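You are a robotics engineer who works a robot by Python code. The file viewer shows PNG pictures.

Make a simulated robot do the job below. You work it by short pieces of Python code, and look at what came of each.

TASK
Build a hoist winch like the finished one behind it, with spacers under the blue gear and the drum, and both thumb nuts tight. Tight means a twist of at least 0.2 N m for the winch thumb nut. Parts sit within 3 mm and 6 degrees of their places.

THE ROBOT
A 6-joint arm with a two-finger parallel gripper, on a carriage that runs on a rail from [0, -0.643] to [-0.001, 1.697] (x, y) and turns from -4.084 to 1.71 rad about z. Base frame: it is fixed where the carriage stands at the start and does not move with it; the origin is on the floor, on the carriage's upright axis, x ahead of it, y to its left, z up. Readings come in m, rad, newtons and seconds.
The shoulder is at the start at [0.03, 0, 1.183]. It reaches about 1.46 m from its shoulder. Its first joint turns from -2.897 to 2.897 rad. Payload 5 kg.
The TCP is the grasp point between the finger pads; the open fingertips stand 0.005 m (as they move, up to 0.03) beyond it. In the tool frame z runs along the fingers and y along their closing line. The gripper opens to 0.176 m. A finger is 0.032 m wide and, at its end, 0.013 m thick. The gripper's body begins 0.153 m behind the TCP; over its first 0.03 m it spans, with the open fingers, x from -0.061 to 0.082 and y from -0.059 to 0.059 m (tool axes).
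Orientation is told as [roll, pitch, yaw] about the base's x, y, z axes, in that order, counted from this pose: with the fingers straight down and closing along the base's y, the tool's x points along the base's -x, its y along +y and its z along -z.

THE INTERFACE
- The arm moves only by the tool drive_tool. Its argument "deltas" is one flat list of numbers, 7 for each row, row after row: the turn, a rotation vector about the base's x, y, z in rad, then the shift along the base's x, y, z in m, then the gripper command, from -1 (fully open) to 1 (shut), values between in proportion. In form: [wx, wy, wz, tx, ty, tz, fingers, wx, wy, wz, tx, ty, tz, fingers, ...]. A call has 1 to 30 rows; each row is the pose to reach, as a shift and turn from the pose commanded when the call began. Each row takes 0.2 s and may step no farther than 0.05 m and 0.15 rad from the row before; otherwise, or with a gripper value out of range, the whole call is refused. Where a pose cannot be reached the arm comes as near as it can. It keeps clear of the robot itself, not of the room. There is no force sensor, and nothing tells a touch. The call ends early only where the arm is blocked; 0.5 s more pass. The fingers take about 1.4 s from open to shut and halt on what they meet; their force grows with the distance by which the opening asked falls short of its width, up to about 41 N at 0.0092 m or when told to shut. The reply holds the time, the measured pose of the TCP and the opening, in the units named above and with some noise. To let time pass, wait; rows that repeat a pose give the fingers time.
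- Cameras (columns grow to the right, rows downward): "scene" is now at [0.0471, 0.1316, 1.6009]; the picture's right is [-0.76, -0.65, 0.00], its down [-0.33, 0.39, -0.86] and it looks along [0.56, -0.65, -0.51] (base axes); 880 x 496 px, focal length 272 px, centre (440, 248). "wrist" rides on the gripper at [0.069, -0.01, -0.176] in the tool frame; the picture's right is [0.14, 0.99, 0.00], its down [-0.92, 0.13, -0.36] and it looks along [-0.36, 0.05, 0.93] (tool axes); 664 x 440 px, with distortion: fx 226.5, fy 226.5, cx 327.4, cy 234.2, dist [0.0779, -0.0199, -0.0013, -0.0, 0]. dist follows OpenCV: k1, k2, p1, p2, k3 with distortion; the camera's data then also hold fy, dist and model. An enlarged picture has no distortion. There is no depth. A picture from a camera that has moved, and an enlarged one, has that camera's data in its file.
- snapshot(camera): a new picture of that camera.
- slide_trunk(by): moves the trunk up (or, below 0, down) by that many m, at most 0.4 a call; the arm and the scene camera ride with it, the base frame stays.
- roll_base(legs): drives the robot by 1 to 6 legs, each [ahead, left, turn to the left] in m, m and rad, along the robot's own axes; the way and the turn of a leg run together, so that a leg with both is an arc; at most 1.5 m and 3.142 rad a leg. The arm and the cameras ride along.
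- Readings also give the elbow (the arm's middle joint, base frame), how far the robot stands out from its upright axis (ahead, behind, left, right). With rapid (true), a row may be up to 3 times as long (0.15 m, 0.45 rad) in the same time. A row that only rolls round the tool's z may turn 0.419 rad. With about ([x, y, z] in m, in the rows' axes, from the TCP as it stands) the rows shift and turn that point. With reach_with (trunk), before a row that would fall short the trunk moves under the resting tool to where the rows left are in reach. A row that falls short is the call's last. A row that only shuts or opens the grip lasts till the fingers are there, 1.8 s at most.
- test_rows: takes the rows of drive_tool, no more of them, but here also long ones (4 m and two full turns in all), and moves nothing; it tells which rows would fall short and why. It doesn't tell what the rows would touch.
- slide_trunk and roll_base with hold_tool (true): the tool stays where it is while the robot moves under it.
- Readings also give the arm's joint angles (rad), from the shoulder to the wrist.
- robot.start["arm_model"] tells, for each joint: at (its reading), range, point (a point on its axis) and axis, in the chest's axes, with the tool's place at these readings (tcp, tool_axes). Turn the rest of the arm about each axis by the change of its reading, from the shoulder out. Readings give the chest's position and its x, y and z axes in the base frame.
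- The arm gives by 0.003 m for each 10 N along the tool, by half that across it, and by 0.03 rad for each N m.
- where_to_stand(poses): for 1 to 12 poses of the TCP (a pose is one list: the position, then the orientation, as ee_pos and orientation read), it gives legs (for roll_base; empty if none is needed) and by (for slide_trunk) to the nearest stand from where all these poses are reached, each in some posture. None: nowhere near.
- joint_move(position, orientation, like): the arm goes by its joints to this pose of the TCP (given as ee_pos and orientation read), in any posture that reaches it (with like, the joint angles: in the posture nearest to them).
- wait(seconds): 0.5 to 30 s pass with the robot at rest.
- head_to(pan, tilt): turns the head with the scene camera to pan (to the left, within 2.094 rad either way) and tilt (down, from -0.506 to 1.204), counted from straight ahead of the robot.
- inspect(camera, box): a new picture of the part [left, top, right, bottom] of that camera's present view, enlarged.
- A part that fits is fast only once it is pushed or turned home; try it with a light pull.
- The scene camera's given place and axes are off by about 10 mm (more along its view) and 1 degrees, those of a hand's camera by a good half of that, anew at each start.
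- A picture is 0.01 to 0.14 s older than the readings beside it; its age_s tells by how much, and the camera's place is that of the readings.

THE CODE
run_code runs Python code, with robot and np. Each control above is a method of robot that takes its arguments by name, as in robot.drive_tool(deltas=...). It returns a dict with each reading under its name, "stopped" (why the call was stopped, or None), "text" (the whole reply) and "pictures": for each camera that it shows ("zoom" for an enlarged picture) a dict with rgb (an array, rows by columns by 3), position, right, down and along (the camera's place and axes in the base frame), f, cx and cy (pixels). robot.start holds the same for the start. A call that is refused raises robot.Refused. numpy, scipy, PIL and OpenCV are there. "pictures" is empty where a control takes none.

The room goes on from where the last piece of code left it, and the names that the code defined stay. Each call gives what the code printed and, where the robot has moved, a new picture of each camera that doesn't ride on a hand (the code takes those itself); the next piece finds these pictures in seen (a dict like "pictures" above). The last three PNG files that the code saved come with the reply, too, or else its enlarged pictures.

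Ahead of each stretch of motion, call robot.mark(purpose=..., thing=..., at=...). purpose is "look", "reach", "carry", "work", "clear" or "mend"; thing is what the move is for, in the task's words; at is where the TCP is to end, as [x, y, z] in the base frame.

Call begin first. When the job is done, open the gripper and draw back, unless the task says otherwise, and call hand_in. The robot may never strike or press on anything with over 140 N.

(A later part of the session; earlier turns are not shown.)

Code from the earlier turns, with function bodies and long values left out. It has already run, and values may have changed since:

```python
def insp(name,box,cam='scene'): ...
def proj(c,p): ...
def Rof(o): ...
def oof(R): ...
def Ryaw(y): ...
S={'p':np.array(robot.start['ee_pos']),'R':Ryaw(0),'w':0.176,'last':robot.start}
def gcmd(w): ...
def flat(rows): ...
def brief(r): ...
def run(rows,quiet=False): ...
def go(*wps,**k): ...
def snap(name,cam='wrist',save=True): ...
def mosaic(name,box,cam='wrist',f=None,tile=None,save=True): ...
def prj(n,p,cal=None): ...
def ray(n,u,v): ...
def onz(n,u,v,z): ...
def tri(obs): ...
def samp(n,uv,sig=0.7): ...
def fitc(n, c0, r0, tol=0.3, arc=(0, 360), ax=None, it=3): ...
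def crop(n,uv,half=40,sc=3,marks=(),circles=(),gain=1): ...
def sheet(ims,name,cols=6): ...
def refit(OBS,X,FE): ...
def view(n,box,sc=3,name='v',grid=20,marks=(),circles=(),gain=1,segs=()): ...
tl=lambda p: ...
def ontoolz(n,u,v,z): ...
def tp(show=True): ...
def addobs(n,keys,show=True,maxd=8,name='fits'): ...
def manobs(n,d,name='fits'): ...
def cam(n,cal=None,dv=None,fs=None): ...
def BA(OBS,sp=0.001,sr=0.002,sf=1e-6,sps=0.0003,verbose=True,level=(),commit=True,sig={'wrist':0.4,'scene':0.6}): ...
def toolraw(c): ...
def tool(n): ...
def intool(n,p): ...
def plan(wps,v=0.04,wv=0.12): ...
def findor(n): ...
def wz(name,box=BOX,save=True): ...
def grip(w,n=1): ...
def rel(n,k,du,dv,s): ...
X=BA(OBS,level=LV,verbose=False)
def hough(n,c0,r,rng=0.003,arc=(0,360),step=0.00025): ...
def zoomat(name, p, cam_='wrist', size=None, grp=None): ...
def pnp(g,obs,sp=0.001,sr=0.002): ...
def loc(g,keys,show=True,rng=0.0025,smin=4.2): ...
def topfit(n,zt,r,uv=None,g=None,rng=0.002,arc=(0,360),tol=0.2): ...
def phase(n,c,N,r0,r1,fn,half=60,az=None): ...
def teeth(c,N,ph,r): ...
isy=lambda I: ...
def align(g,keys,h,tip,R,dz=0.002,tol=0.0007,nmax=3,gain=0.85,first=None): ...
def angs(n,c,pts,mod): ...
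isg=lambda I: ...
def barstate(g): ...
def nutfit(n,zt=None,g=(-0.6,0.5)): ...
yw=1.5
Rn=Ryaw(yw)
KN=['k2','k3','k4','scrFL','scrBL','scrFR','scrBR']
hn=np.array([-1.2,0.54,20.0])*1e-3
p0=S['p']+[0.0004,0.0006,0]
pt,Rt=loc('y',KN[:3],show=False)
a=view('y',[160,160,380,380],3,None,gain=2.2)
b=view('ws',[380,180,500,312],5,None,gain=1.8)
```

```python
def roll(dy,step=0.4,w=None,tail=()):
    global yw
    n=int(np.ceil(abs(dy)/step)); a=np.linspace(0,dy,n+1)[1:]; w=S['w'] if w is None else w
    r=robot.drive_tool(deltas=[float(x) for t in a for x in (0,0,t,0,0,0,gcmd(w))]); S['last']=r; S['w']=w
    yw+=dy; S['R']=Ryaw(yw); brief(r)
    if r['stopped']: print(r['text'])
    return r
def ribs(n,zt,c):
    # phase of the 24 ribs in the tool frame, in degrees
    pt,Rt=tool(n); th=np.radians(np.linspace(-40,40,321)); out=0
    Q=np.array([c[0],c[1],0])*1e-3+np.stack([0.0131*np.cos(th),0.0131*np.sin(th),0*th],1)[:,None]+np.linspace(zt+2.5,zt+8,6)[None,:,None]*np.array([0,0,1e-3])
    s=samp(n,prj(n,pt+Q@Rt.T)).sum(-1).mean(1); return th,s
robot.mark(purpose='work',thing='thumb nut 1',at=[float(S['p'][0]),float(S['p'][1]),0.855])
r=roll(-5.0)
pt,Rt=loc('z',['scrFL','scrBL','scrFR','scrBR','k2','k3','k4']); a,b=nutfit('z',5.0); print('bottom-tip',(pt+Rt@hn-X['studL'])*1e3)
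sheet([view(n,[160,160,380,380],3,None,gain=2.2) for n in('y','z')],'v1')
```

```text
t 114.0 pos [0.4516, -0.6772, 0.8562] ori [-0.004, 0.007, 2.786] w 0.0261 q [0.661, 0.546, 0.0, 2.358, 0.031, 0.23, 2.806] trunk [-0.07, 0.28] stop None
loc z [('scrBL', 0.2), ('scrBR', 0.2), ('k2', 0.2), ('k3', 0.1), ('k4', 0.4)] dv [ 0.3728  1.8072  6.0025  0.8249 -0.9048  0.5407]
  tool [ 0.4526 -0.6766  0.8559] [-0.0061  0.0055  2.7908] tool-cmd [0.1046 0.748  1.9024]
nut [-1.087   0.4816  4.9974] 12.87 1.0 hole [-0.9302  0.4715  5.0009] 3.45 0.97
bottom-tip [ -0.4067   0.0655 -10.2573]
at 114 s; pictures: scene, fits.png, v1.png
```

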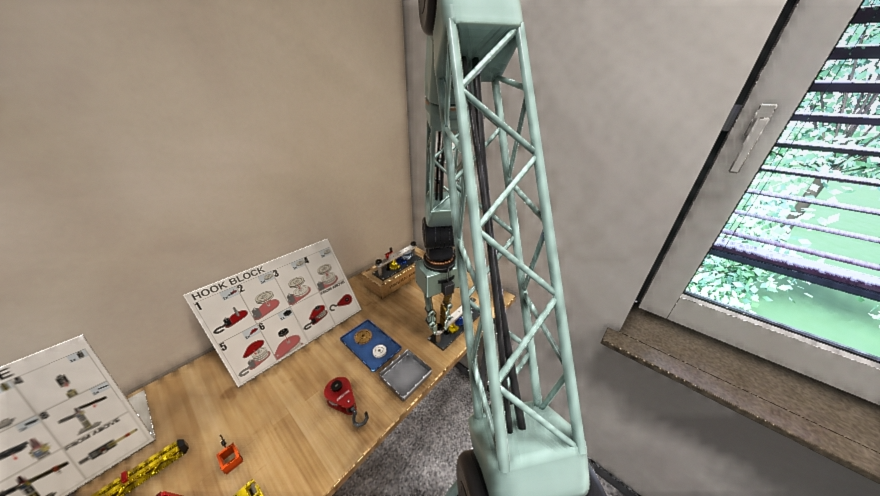

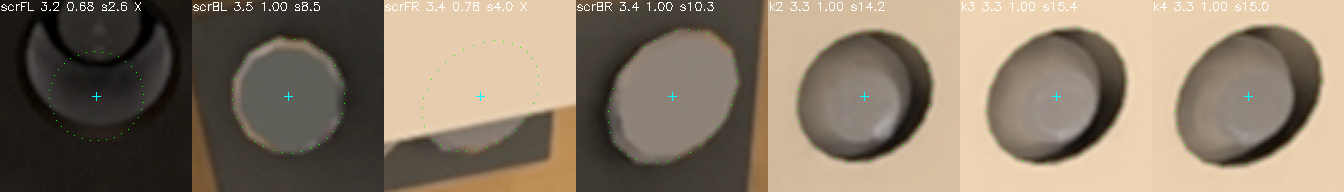

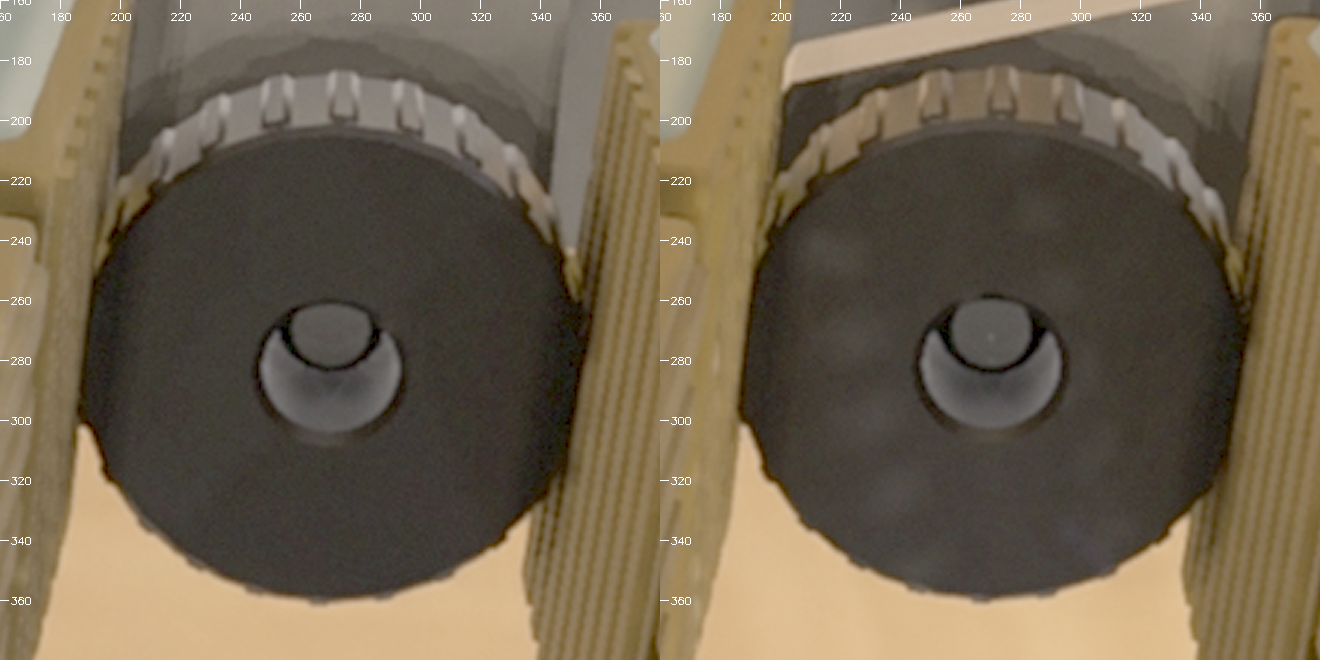

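```python
def depth(n,zt=5.0,g=(-1,0.5)):
    a,b=nutfit(n,zt,g); pt,Rt=tool(n); yaw=np.degrees(np.arctan2(-Rt[1,0],-Rt[0,0])); best=None
    c0=pt+Rt@b*1e-3
    for d in np.arange(2,8.5,0.1):
        c=c0-[0,0,d*1e-3]; th=np.radians(yaw+np.linspace(-80,80,41)); D=np.stack([np.cos(th),np.sin(th),0*th],1)
        s=(samp(n,prj(n,c+D*0.0018))-samp(n,prj(n,c+D*0.0023))).sum(-1).mean()
        if best is None or s>best[0]: best=(s,d)
    return round(best[1],1),round(best[0],1)
for n in('x','y','z'): print(n,depth(n))
cs=tri([('sa',343,176),('B2',676,452),('Bs1',444,257),('ts2',401.5,256.5)]); print('sample nut top',cs,X['s2'], 'stud tip',onz('B2',667,446,X['s2'][2]+0.0116))
```

```text
nut [-1.1868  0.5     5.0002] 12.89 1.0 hole [-1.1395  0.4991  4.9999] 3.43 0.97
x (np.float64(6.7), np.float32(41.6))
nut [-1.2381  0.4988  5.0004] 12.87 1.0 hole [-1.1635  0.4817  4.9999] 3.43 0.95
y (np.float64(6.6), np.float32(50.5))
nut [-1.0876  0.4818  4.9996] 12.87 1.0 hole [-0.9302  0.4715  5.0009] 3.45 0.97
z (np.float64(5.8), np.float32(60.3))
sample nut top (array([ 0.8161, -0.7261,  0.92  ]), [0.49, 0.16, 0.11, 0.74]) [ 0.8169 -0.8021  0.9044] stud tip [ 0.817 -0.726  0.916]
at 114 s; pictures: none, as the robot has not moved
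```

```python
def regrip(back,dz=0.,wopen=0.033,wclose=0.020,dxy=(0,0)):
    global yw
    n=int(np.ceil(back/0.415)); a=np.linspace(0,back,n+1)[1:]
    rows=[(0,0,0,0,0,0,gcmd(wopen))]
    if dz or any(dxy): rows+=[(0,0,0.1,*dxy,dz,gcmd(wopen))]; a=np.linspace(0.1,back,n+1)[1:]
    rows+=[(0,0,t,*dxy,dz,gcmd(wopen)) for t in a]+[(0,0,back,*dxy,dz,gcmd(wopen))]
    if wclose is not None: rows+=[(0,0,back,*dxy,dz,gcmd(wclose))]
    r=robot.drive_tool(deltas=[float(x) for q in rows for x in q]); S['last']=r; S['w']=wopen if wclose is None else wclose
    yw+=back; S['R']=Ryaw(yw); S['p']=S['p']+[*dxy,dz]; brief(r)
    if r['stopped']: print(r['text'])
    return r
def nutstate(g,stud='studL',keys=('scrFL','scrBL','scrFR','scrBR','k2','k3','k4'),dep=5.):
    pt,Rt=loc(g,list(keys),show=False,smin=7); zt=intool(g,X[stud]+[0,0,dep*1e-3])[2]; d=depth(g,zt); print('depth',d,'true yaw - cmd mrad',((oof(Rt)[2]-yw+np.pi)%(2*np.pi)-np.pi)*1e3); return view(g,[160,160,380,380],2.4,None,gain=2.2)
r=regrip(5.7,dz=0.0012); i1=nutstate('A1',dep=5.8)
r=roll(-5.78,0.415); i2=nutstate('A2',dep=4.9)
sheet([i1,i2],'v1')
```

```text
t 119.5 pos [0.4516, -0.6775, 0.8561] ori [0.002, -0.001, 2.199] w 0.0255 q [0.654, 0.548, 0.0, 2.353, -0.016, 0.244, -2.838] trunk [-0.07, 0.28] stop None
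loc A1 [('scrBL', 0.2), ('scrFR', 0.2), ('k2', 0.3), ('k3', 0.1), ('k4', 0.3)] dv [-1.0094  0.6362 -1.3677  0.2264 -0.1972  0.4684]
  tool [ 0.4528 -0.6769  0.8558] [ 0.003  -0.0016  2.1984] tool-cmd [0.3207 0.4471 0.619 ]
nut [-0.7816  0.5007  3.8713] 12.73 1.0 hole [-0.5341  0.4988  3.8713] 3.43 0.94
depth (np.float64(5.8), np.float32(51.8)) true yaw - cmd mrad -1.644461644930928
t 123.8 pos [0.4525, -0.6781, 0.8554] ori [-0.002, -0.002, 2.705] w 0.0255 q [0.658, 0.548, 0.0, 2.354, 0.007, 0.241, 2.915] trunk [-0.07, 0.28] stop None
loc A2 [('scrBL', 0.3), ('scrBR', 0.3), ('k2', 0.2), ('k3', 0.2), ('k4', 0.1)] dv [-1.2122 -0.8924 -0.0302 -1.6126 -0.3236  0.5612]
  tool [ 0.4522 -0.6764  0.855 ] [-0.0036 -0.0004  2.7029] tool-cmd [-0.2434  0.9532 -0.2269]
nut [-0.3476  0.416   3.9212] 12.73 1.0 hole [-0.0474  0.4067  3.9211] 3.45 0.82
depth (np.float64(4.4), np.float32(373.1)) true yaw - cmd mrad -0.2864284537107409
at 124 s; pictures: scene, v1.png
```

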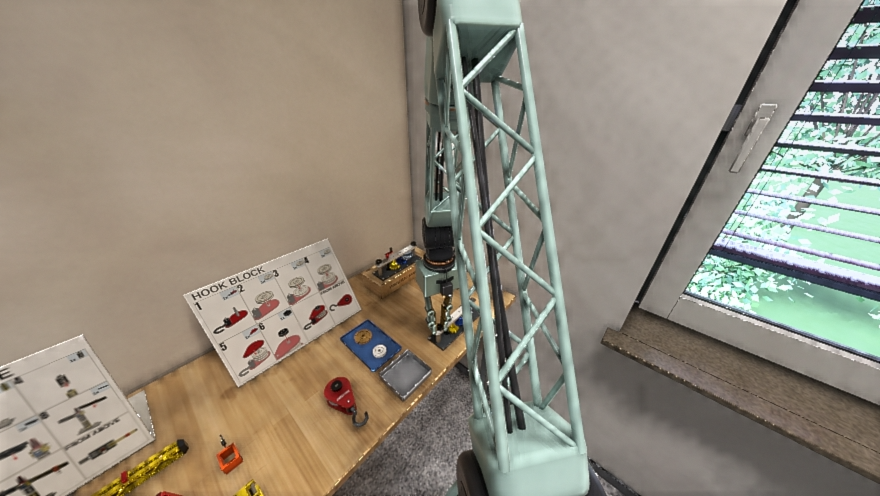

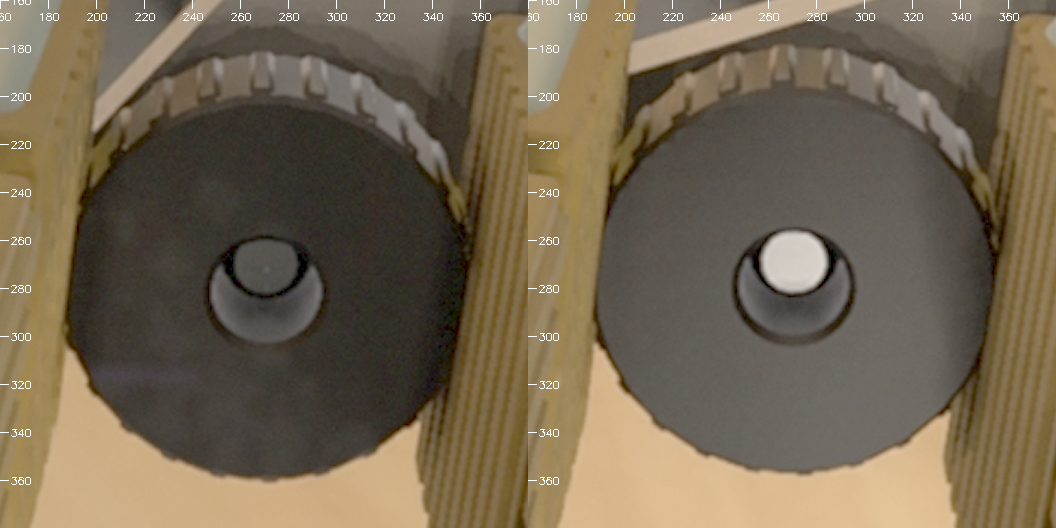

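```python
r=regrip(5.78,dz=-0.0005); i1=nutstate('A3',dep=4.7)
r=roll(-2.9,0.415); i2=nutstate('A4',dep=4.3)
sheet([i1,i2],'v1')
```

```text
t 129.7 pos [0.4525, -0.6779, 0.8546] ori [0.0, -0.001, 2.205] w 0.0255 q [0.656, 0.55, 0.0, 2.351, -0.005, 0.241, -2.855] trunk [-0.07, 0.28] stop None
loc A3 [('scrBL', 0.1), ('scrFR', 0.2), ('k2', 0.3), ('k3', 0.1), ('k4', 0.3)] dv [ 0.191   0.0788 -0.9437  1.0706  0.4155  0.3478]
  tool [ 0.4533 -0.6775  0.8544] [ 0.0008 -0.0021  2.2033] tool-cmd [ 0.78   -0.1785 -0.2911]
nut [-1.6749  0.5104  3.5636] 12.71 1.0 hole [-1.3986  0.4822  3.5615] 3.43 0.93
depth (np.float64(4.8), np.float32(61.0)) true yaw - cmd mrad 3.2944867937358957
t 132.1 pos [0.4506, -0.6761, 0.8536] ori [0.009, 0.014, -0.699] w 0.0255 q [0.661, 0.552, 0.0, 2.347, 0.028, 0.255, 0.012] trunk [-0.07, 0.28] stop None
loc A4 [('scrFL', 0.1), ('scrFR', 0.7), ('k4', 0.6)] dv [ 0.6535  1.3499 -1.5856  0.7431  0.4495  0.4042]
  tool [ 0.4508 -0.6766  0.8539] [ 0.0049  0.0139 -0.7009] tool-cmd [-1.7114  0.746  -0.7773]
nut [-1.277   0.5858  3.4595] 12.74 1.0 hole [-1.2499  0.5954  3.4633] 3.39 0.89
depth (np.float64(4.5), np.float32(81.4)) true yaw - cmd mrad -0.8836112940109331
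at 132 s; pictures: scene, v1.png
```

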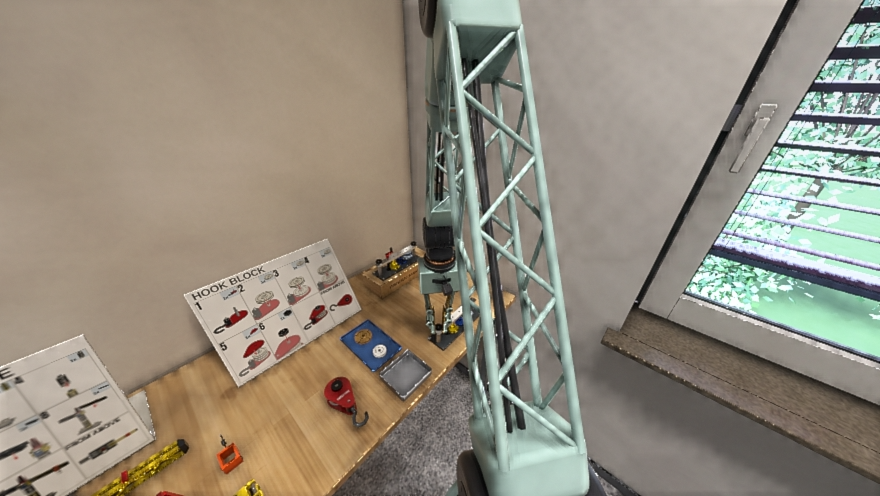

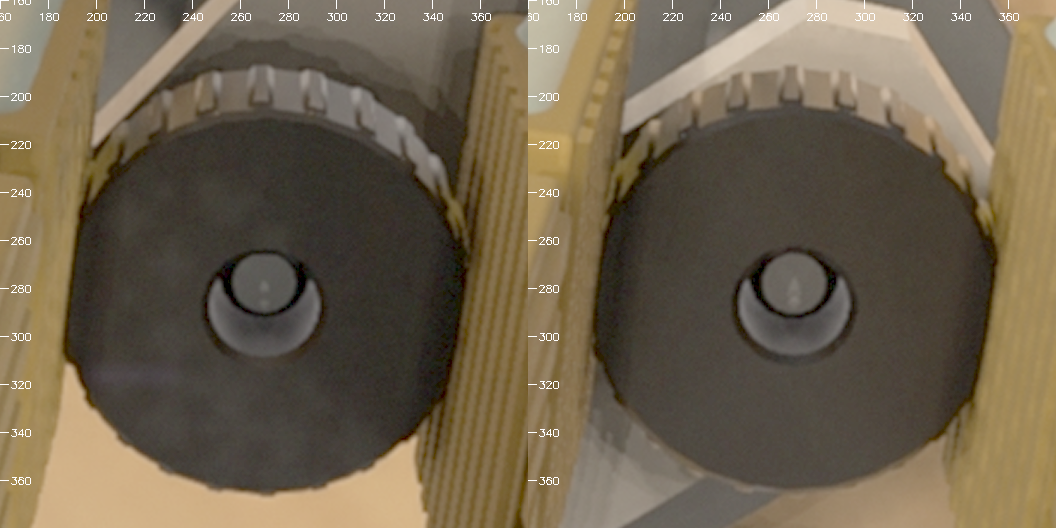

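```python
r=roll(-2.88,0.415); i3=nutstate('A5',dep=3.9)
sheet([i1,i2,i3],'v1')
```

```text
t 134.4 pos [0.4529, -0.6781, 0.853] ori [0.001, -0.002, 2.697] w 0.0255 q [0.656, 0.552, 0.0, 2.353, -0.002, 0.239, 2.932] trunk [-0.07, 0.28] stop None
loc A5 [('scrBL', 0.2), ('scrBR', 0.5), ('k2', 0.2), ('k3', 0.2), ('k4', 0.1)] dv [-1.8762 -3.9493  5.8587 -0.0148  0.4418  0.3587]
  tool [ 0.4527 -0.6765  0.854 ] [-0.0013  0.0015  2.705 ] tool-cmd [ 0.2495  0.8129 -0.717 ]
nut [-0.8782  0.4732  3.9309] 12.7 1.0 hole [-0.7301  0.4827  3.9309] 3.35 0.82
depth (np.float64(4.2), np.float32(78.3)) true yaw - cmd mrad 1.7674460096266387
at 134 s; pictures: scene, v1.png
```

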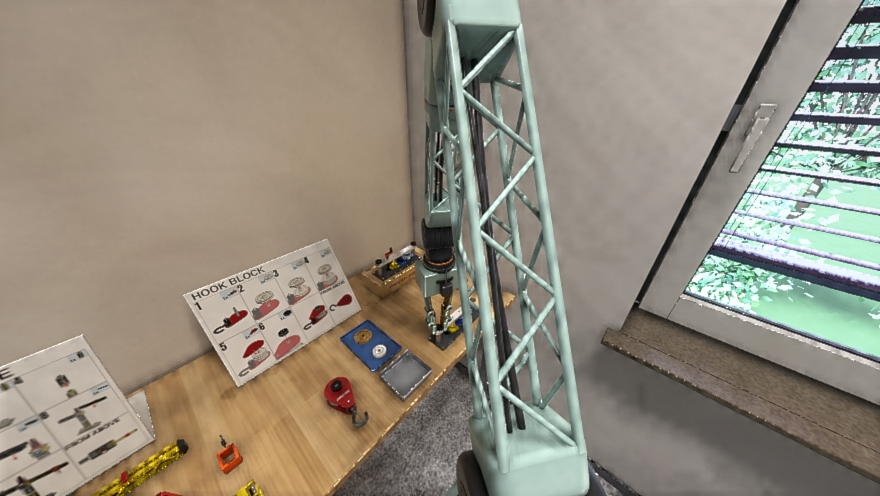

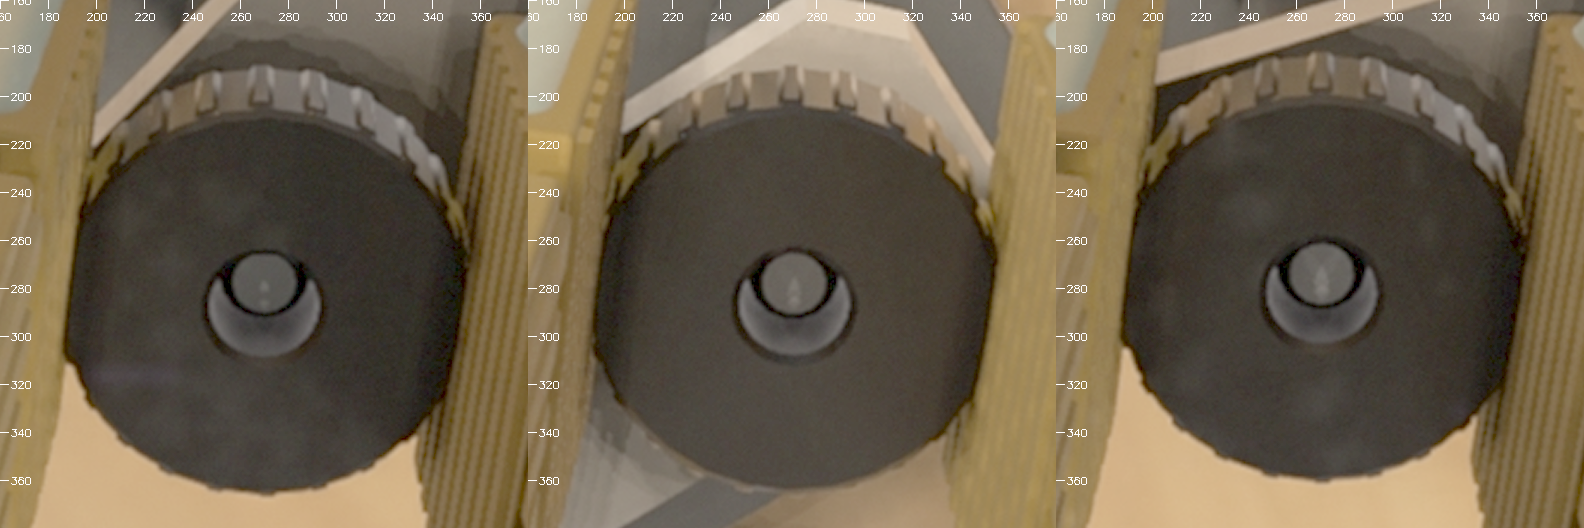

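```python
r=regrip(4.9,dz=0); i1=nutstate('A6',dep=4.0)
r=roll(-2.0,0.3); i2=nutstate('A7',dep=3.7)
sheet([i1,i2],'v1')
```

```text
t 139.5 pos [0.4507, -0.6786, 0.8538] ori [0.002, 0.0, 1.317] w 0.026 q [0.658, 0.548, 0.0, 2.354, -0.003, 0.239, -1.972] trunk [-0.07, 0.28] stop None
loc A6 [('k2', 0.3), ('k3', 0.3)] dv [-0.0293 -0.069   1.2618  0.1116 -0.1775 -0.6627]
  tool [ 0.4524 -0.6782  0.855 ] [0.     0.0017 1.318 ] tool-cmd [-0.1196 -0.8486  0.3283]
nut [-1.5848  0.5189  4.8746] 12.89 1.0 hole [-1.6673  0.5399  4.8755] 3.36 0.84
depth (np.float64(4.3), np.float32(64.8)) true yaw - cmd mrad -1.957528872247316
t 141.4 pos [0.4507, -0.6763, 0.8561] ori [0.004, 0.009, -0.689] w 0.026 q [0.66, 0.552, 0.0, 2.351, 0.017, 0.25, 0.012] trunk [-0.07, 0.28] stop None
loc A7 [('scrFL', 0.4), ('scrFR', 1.1), ('k3', 0.5), ('k4', 0.4)] dv [2.7183 2.5598 2.1049 0.4116 0.2652 0.3946]
  tool [ 0.4508 -0.6765  0.8542] [ 0.0012  0.013  -0.6848] tool-cmd [-1.684   0.8689 -0.5493]
nut [-1.1213  0.5825  4.2869] 12.85 1.0 hole [-1.3796  0.6002  4.285 ] 3.28 0.69
depth (np.float64(4.1), np.float32(97.6)) true yaw - cmd mrad -4.752042895204589
at 141 s; pictures: scene, v1.png
```

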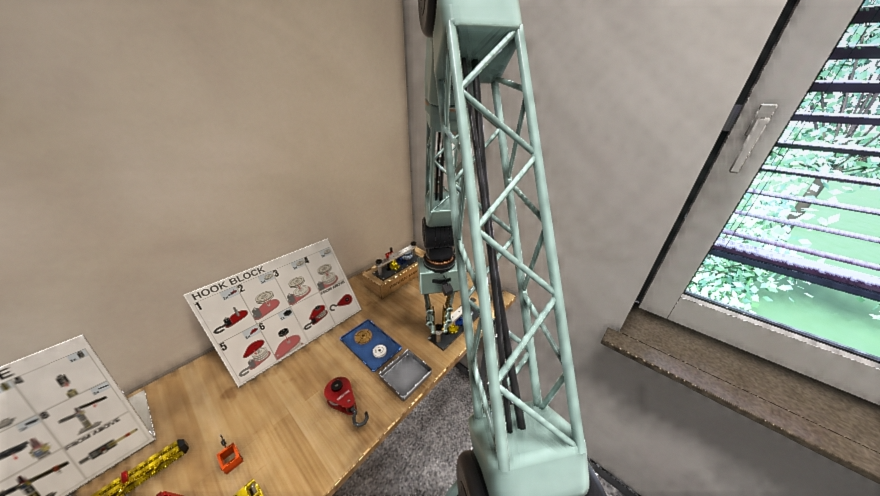

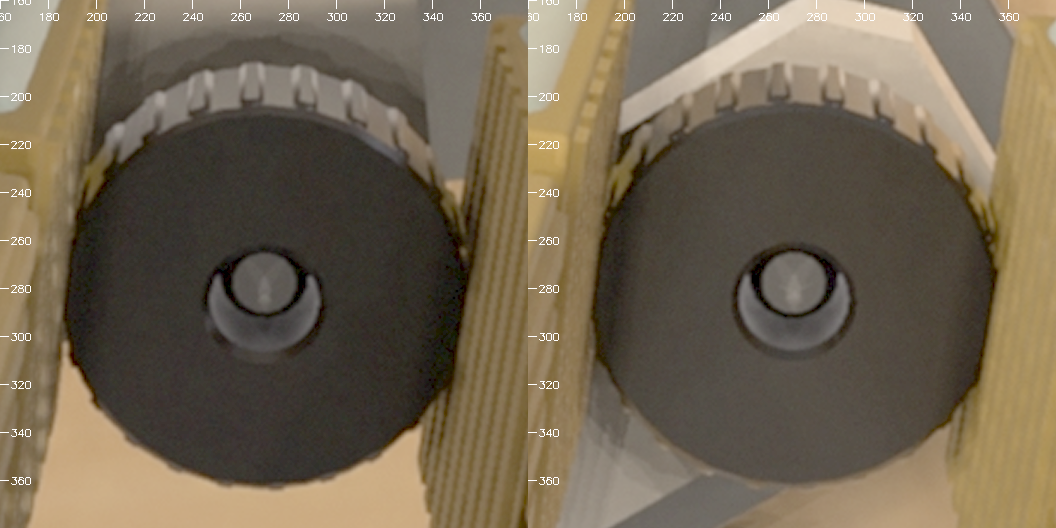

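```python
r=roll(-0.92,0.23); i3=nutstate('A8',dep=3.6)
sheet([i2,i3],'v1')
```

```text
t 142.7 pos [0.4505, -0.6762, 0.8534] ori [-0.002, 0.012, -1.604] w 0.0256 q [0.66, 0.552, 0.0, 2.349, 0.031, 0.25, 0.911] trunk [-0.07, 0.28] stop None
loc A8 [('scrFL', 0.4), ('scrBL', 0.4), ('scrFR', 0.2), ('k2', 0.4), ('k3', 0.1), ('k4', 0.4)] dv [-2.4341  0.0006  2.413   1.2107  1.2589  0.1918]
  tool [ 0.4517 -0.676   0.8543] [-0.0034  0.0083 -1.598 ] tool-cmd [-0.8182  1.3386 -0.4166]
nut [-0.9284  0.46    4.5273] 12.82 1.0 hole [-1.105   0.5336  4.5249] 3.29 0.68
depth (np.float64(4.0), np.float32(126.3)) true yaw - cmd mrad 2.0334485053790097
at 143 s; pictures: scene, v1.png
```

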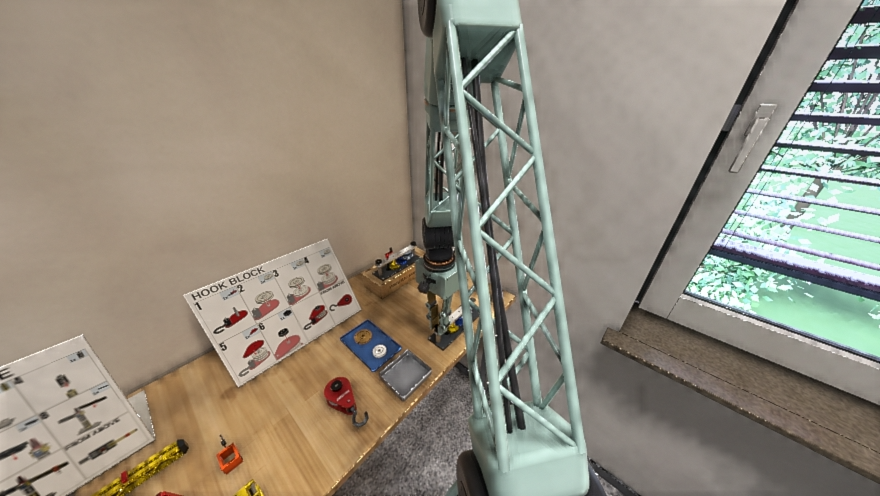

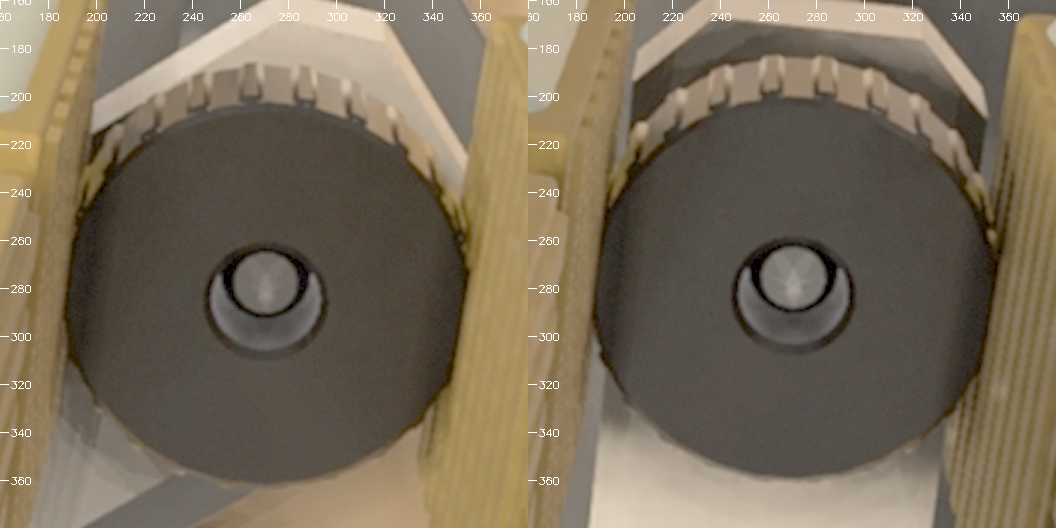

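```python
r=roll(-0.13,0.07); i4=nutstate('A9',dep=3.6)
sheet([i3,i4],'v1')
```

```text
t 143.4 pos [0.4504, -0.6765, 0.8534] ori [0.002, 0.008, -1.73] w 0.0256 q [0.661, 0.55, 0.0, 2.354, 0.04, 0.239, 1.031] trunk [-0.07, 0.28] stop None
loc A9 [('scrFL', 0.2), ('scrBL', 0.4), ('scrBR', 0.2), ('k2', 0.4), ('k3', 0.1), ('k4', 0.3)] dv [-6.0171  1.4588  1.0378 -0.3014  0.9769  0.6157]
  tool [ 0.4515 -0.6763  0.8542] [ 0.0013  0.0046 -1.7289] tool-cmd [-0.948   1.0524 -0.521 ]
nut [-0.6452  0.5037  4.429 ] 12.8 1.0 hole [-0.7266  0.5173  4.427 ] 3.28 0.71
depth (np.float64(4.0), np.float32(121.0)) true yaw - cmd mrad 1.1490765599186936
at 143 s; pictures: scene, v1.png
```

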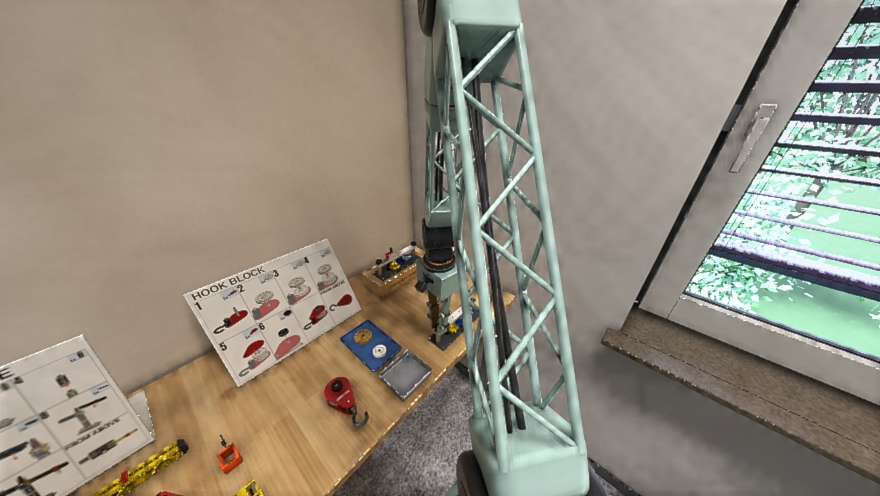

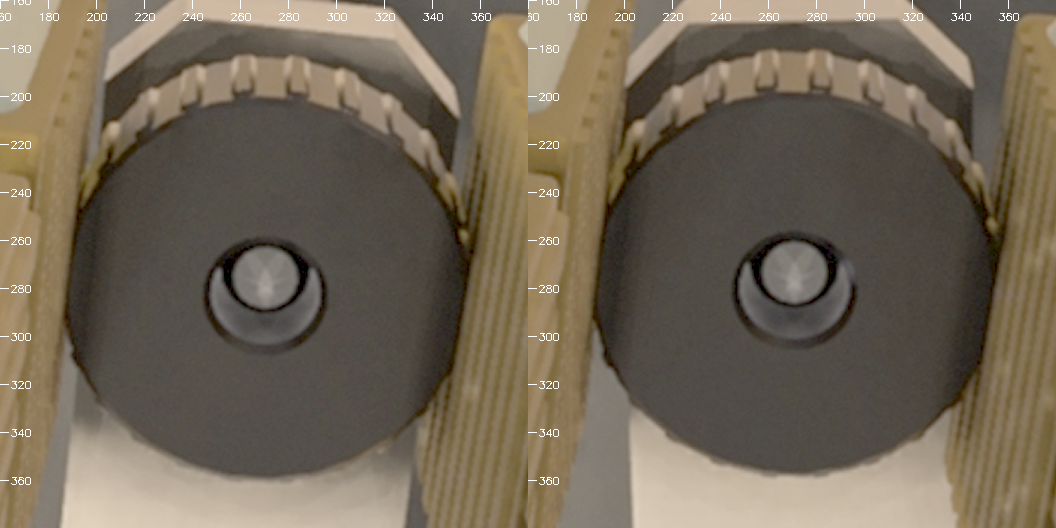

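```python
r=roll(-0.393,0.13); i5=nutstate('A10',dep=3.6)
sheet([i4,i5],'v1')
```

```text
t 144.6 pos [0.4517, -0.678, 0.8541] ori [0.003, 0.009, -2.127] w 0.0256 q [0.663, 0.55, 0.0, 2.356, 0.047, 0.236, 1.417] trunk [-0.07, 0.28] stop None
loc A10 [('scrBL', 0.0)] dv [-0.4949 -0.4313  0.0675  0.4396 -0.4911  0.0968]
  tool [ 0.4516 -0.6762  0.8537] [ 0.0003  0.0111 -2.1262] tool-cmd [-0.9213  1.1453 -0.9556]
nut [-0.0014  0.4603  4.0019] 12.74 1.0 hole [-0.0262  0.4868  3.9905] 3.27 0.75
depth (np.float64(3.9), np.float32(146.8)) true yaw - cmd mrad -3.2105248340581483
at 145 s; pictures: scene, v1.png
```

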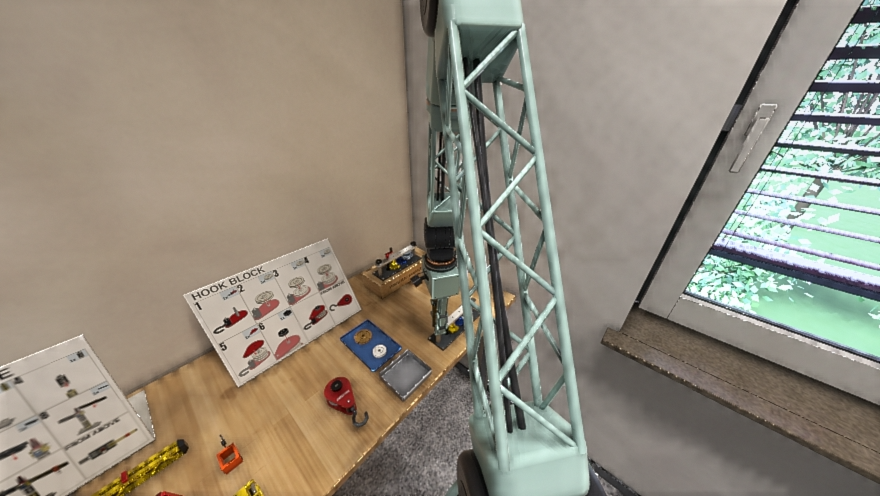

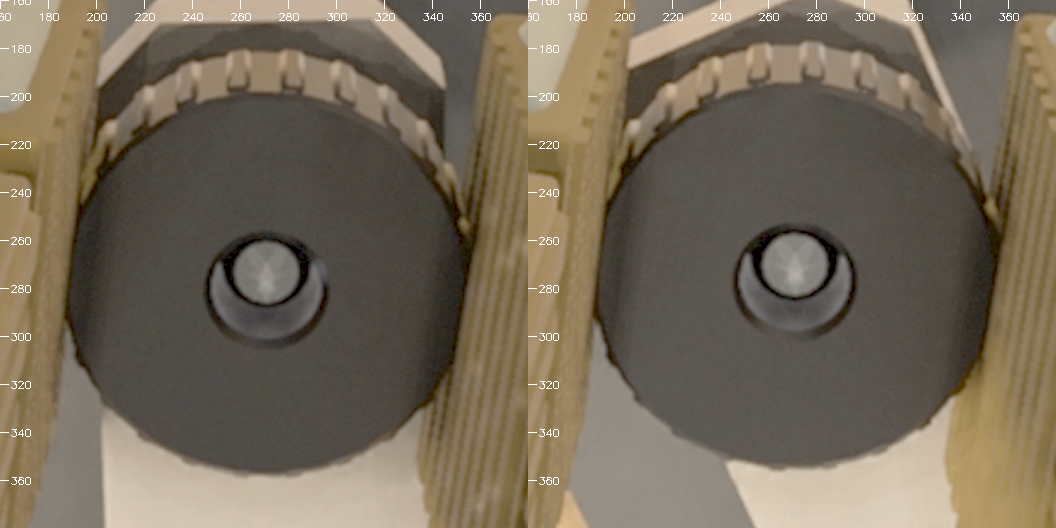

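```python
r=roll(-0.654,0.17); i6=nutstate('A11',dep=3.6)
sheet([i5,i6],'v1')
```

```text
t 145.8 pos [0.4515, -0.6782, 0.8541] ori [-0.002, -0.001, -2.778] w 0.0256 q [0.658, 0.55, 0.0, 2.354, 0.007, 0.239, 2.114] trunk [-0.07, 0.28] stop None
loc A11 [('scrBL', 0.1), ('scrBR', 0.2), ('k3', 0.2), ('k4', 0.1)] dv [-2.1261  0.5503  0.7084 -0.2988  0.6845  1.3659]
  tool [ 0.4515 -0.6766  0.8542] [-0.004  -0.0015 -2.7771] tool-cmd [-0.9863  0.794  -0.4702]
nut [0.1723 0.4377 4.4764] 12.76 1.0 hole [0.1156 0.4754 4.4778] 3.27 0.72
depth (np.float64(4.0), np.float32(103.8)) true yaw - cmd mrad -0.06052665554001635
at 146 s; pictures: scene, v1.png
```

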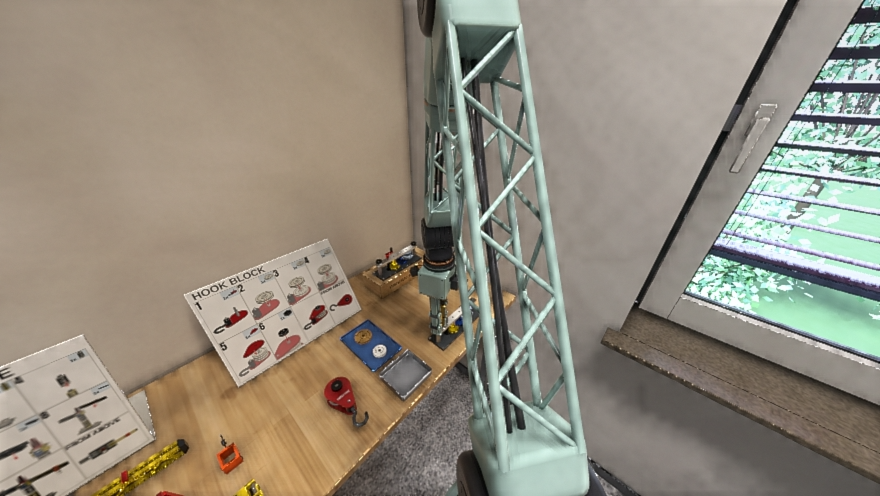

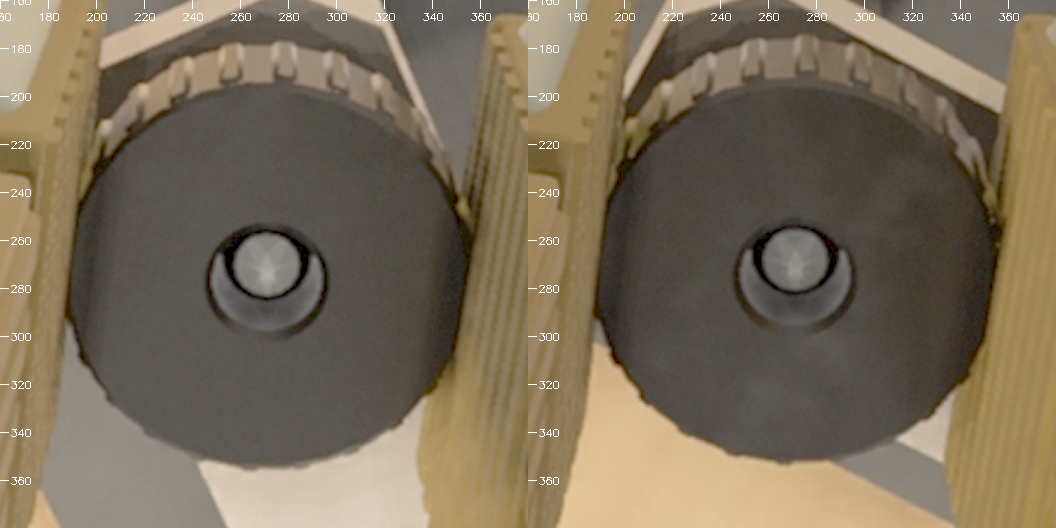

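```python
def depth2(n,zt=4.5):
    pt,Rt=tool(n); ax=(Rt[:,0],Rt[:,1]); a,rr,q,c=topfit(n,zt,0.0128,g=(-0.7,0.5),rng=0.002,tol=.06) 
    c,rr,q=fitc(n,c,0.0128,tol=0.05,arc=(100,260),ax=ax); a=intool(n,c)
    ch,rh,qh=fitc(n,c,0.0037,tol=0.12,ax=ax); 
    best=None
    for d in np.arange(2,8.5,0.05):
        cc=c+Rt[:,2]*d*1e-3; th=np.radians(np.linspace(90,270,41)); D=np.cos(th)[:,None]*ax[0]+np.sin(th)[:,None]*ax[1]
        s=(samp(n,prj(n,cc+D*0.00185))-samp(n,prj(n,cc+D*0.00225))).sum(-1).mean()
        if best is None or s>best[0]: best=(s,d)
    cs,rs,qs=fitc(n,c+Rt[:,2]*best[1]*1e-3,0.002,tol=0.15,arc=(40,320),ax=ax); b=intool(n,cs)
    return a[:2].round(2),round(rr*1e3,2),'d',round(best[1],2),'refined',round(best[1]+(b[0]-a[0])/0.385,2),round(rs*1e3,2)
for n in ('x','y','z','A1','A2','A3','A4','A5','A6','A7','A8','A9','A10','A11'): print(n,*depth2(n))
sheet([view(n,[230,235,310,325],4,None,gain=2.2,grid=10) for n in ('y','z','A1','A3','A4','A5','A6','A7','A9','A11')],'v1',5)
zoomat('ws',X['studL'],'scene'); b=view('ws',[380,180,500,312],6,'v2',gain=1.8)
```

```text
x [-0.88  0.47] 12.95 d 6.4 refined 5.91 1.94
y [-0.91  0.47] 12.96 d 6.4 refined 5.95 1.96
z [-0.74  0.47] 12.99 d 5.55 refined 5.4 2.01
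A1 [-0.71  0.52] 13.01 d 5.6 refined 5.38 1.99
A2 [-0.3   0.45] 12.97 d 4.6 refined 4.64 2.07
A3 [-1.66  0.53] 13.06 d 4.6 refined 4.48 2.02
A4 [-1.23  0.62] 13.2 d 3.25 refined 3.06 2.03
A5 [-0.78  0.5 ] 13.0 d 3.75 refined 3.64 2.04
A6 [-1.28  0.51] 13.0 d 3.5 refined 3.33 1.99
A7 [-0.89  0.63] 13.14 d 2.35 refined 2.15 2.01
A8 [-0.64  0.44] 13.09 d 2.55 refined 2.5 2.04
A9 [-0.44  0.51] 13.01 d 3.05 refined 2.96 2.03
A10 [0.01 0.47] 12.97 d 3.15 refined 3.14 2.04
A11 [0.41 0.42] 12.95 d 3.1 refined 2.97 2.02
at 146 s; pictures: v1.png, v2.png
```

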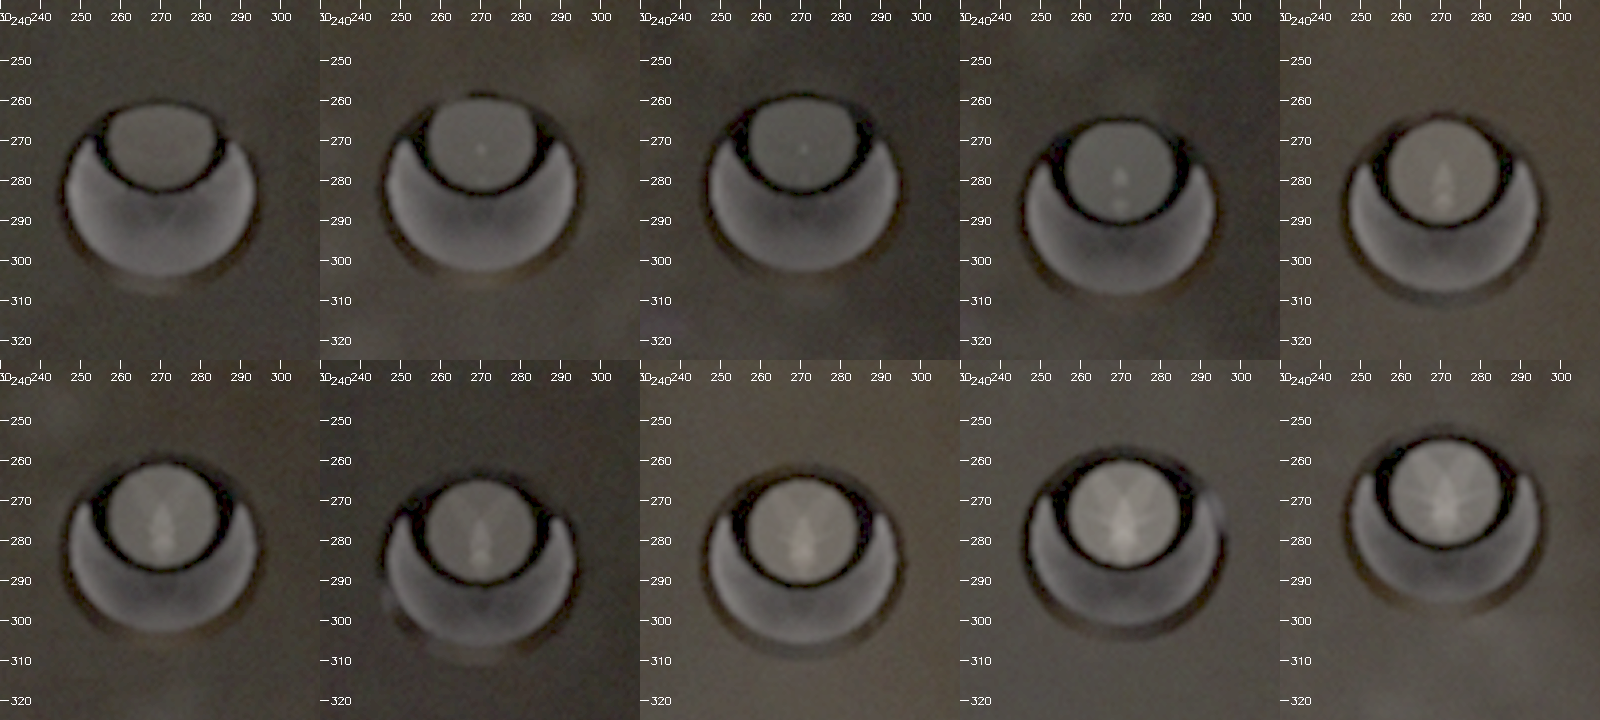

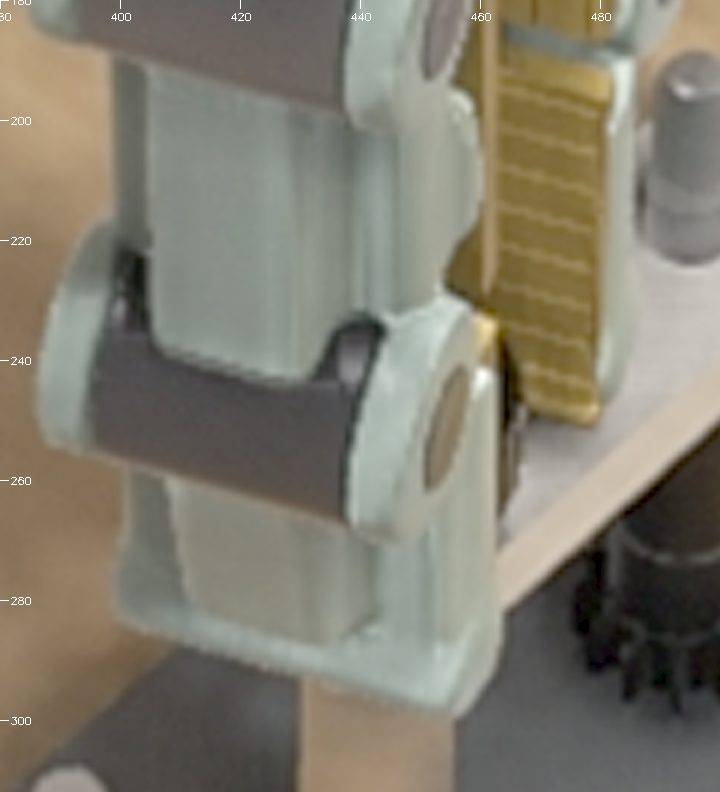

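```python
r=roll(-0.70,0.18); i7=nutstate('A12',dep=3.4)
sheet([i6,i7],'v1')
```

```text
t 146.9 pos [0.4514, -0.678, 0.8541] ori [-0.003, 0.001, 2.808] w 0.0256 q [0.658, 0.55, 0.0, 2.354, 0.007, 0.241, 2.81] trunk [-0.07, 0.28] stop None
loc A12 [('scrBL', 0.1), ('k2', 0.4), ('k3', 0.1), ('k4', 0.4)] dv [-0.6482 -0.7226  6.5611  1.4658  0.6347  0.3761]
  tool [ 0.4519 -0.6762  0.8542] [-0.0038 -0.0019  2.8154] tool-cmd [-0.5841  1.1671 -0.5157]
nut [0.3082 0.4543 4.6294] 12.75 1.0 hole [0.2256 0.4834 4.6317] 3.22 0.72
depth (np.float64(4.0), np.float32(90.5)) true yaw - cmd mrad 9.24321173092224
at 147 s; pictures: scene, v1.png
```

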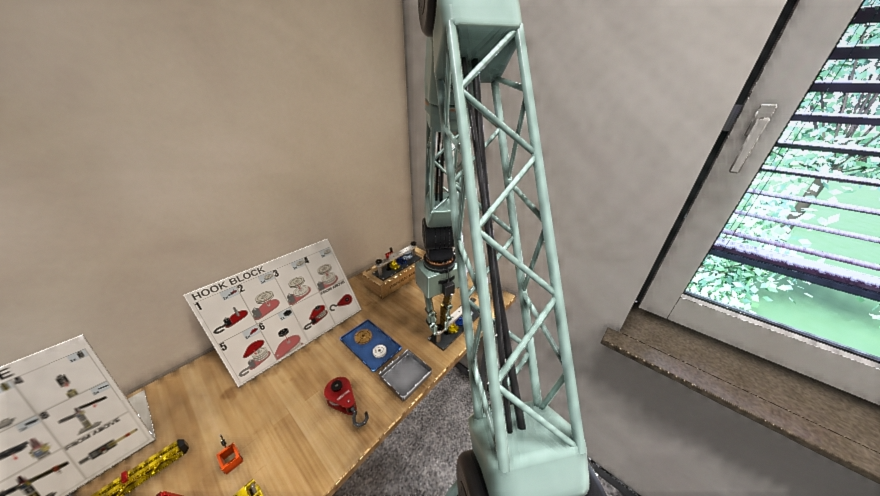

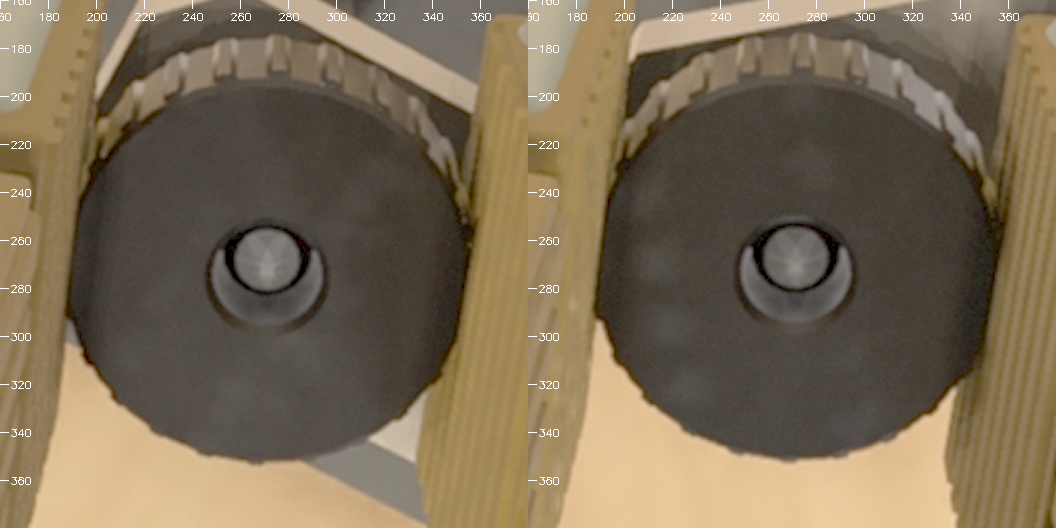

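```python
r=regrip(4.7,dz=-0.0005); i1=nutstate('A13',dep=3.3)
r=roll(-1.963,0.28); i2=nutstate('A14',dep=3.1)
sheet([i1,i2],'v1'); print(depth2('A13'),depth2('A14'))
```

```text
t 151.5 pos [0.4504, -0.6783, 0.8557] ori [0.002, 0.0, 1.222] w 0.0256 q [0.658, 0.55, 0.0, 2.353, -0.003, 0.241, -1.876] trunk [-0.07, 0.28] stop None
loc A13 [('k2', 0.0), ('k3', 0.1)] dv [ 0.0424 -0.5378  0.319   0.7318  0.0919  0.073 ]
  tool [ 0.452  -0.6783  0.8547] [ 0.0017 -0.0007  1.2204] tool-cmd [-0.4395 -0.9029  0.5446]
nut [-1.5486  0.5331  5.2968] 12.89 1.0 hole [-1.7858  0.6041  5.2967] 3.22 0.73
depth (np.float64(3.9), np.float32(68.8)) true yaw - cmd mrad -2.609520905304308
t 153.5 pos [0.4497, -0.6753, 0.8538] ori [0.004, 0.001, -0.741] w 0.0256 q [0.66, 0.548, 0.0, 2.358, 0.019, 0.236, 0.063] trunk [-0.07, 0.28] stop None
loc A14 [('scrFL', 0.4), ('scrFR', 0.9), ('k4', 1.1)] dv [ 1.8468  2.702   8.0818 -0.2115 -0.8471 -0.5398]
  tool [ 0.4505 -0.6762  0.8538] [ 0.0021  0.0026 -0.7331] tool-cmd [-2.0063  1.1368 -0.3667]
nut [-1.1334  0.5757  4.5804] 12.8 1.0 hole [-1.5624  0.5843  4.5795] 3.19 0.73
depth (np.float64(3.8), np.float32(91.9)) true yaw - cmd mrad 6.881561939253711
(array([-1.1 ,  0.49]), np.float64(12.97), 'd', np.float64(2.75), 'refined', np.float64(2.55), np.float64(1.99)) (array([-0.68,  0.56]), np.float64(13.16), 'd', np.float64(2.0), 'refined', np.float64(1.22), np.float64(1.99))
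at 154 s; pictures: scene, v1.png
```

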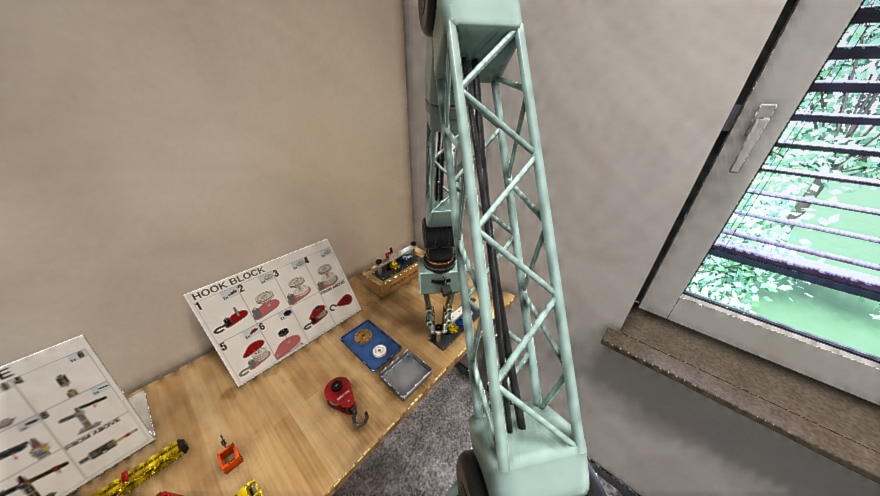

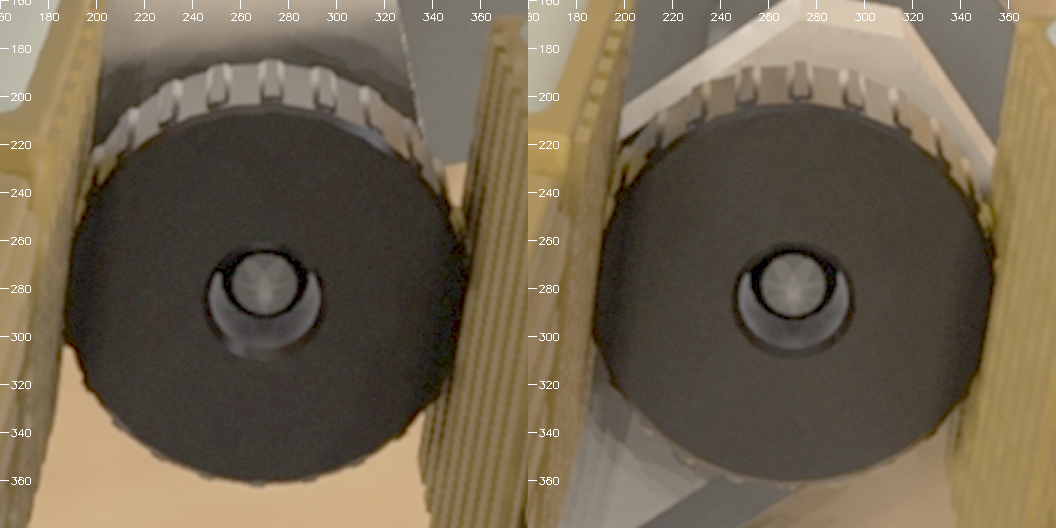

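```python
r=roll(-0.916,0.19); i3=nutstate('A15',dep=3.0)
sheet([i2,i3],'v1')
```

```text
t 154.9 pos [0.451, -0.6744, 0.8536] ori [0.001, 0.01, -1.658] w 0.0256 q [0.661, 0.55, 0.0, 2.354, 0.038, 0.241, 0.96] trunk [-0.07, 0.28] stop None
loc A15 [('scrFL', 0.2), ('scrBL', 0.2), ('scrFR', 0.6), ('scrBR', 0.3), ('k2', 0.1), ('k3', 0.2), ('k4', 0.4)] dv [ 3.8191  0.8084  5.0757  0.9353 -1.4016  0.7402]
  tool [ 0.4516 -0.6757  0.8542] [-0.0006  0.0124 -1.6521] tool-cmd [-0.854   1.6826  0.0242]
nut [-1.1523  0.5213  5.0589] 12.83 1.0 hole [-1.0472  0.5146  5.0621] 3.44 0.88
depth (np.float64(2.6), np.float32(138.8)) true yaw - cmd mrad 3.9479327479994275
at 155 s; pictures: scene, v1.png
```

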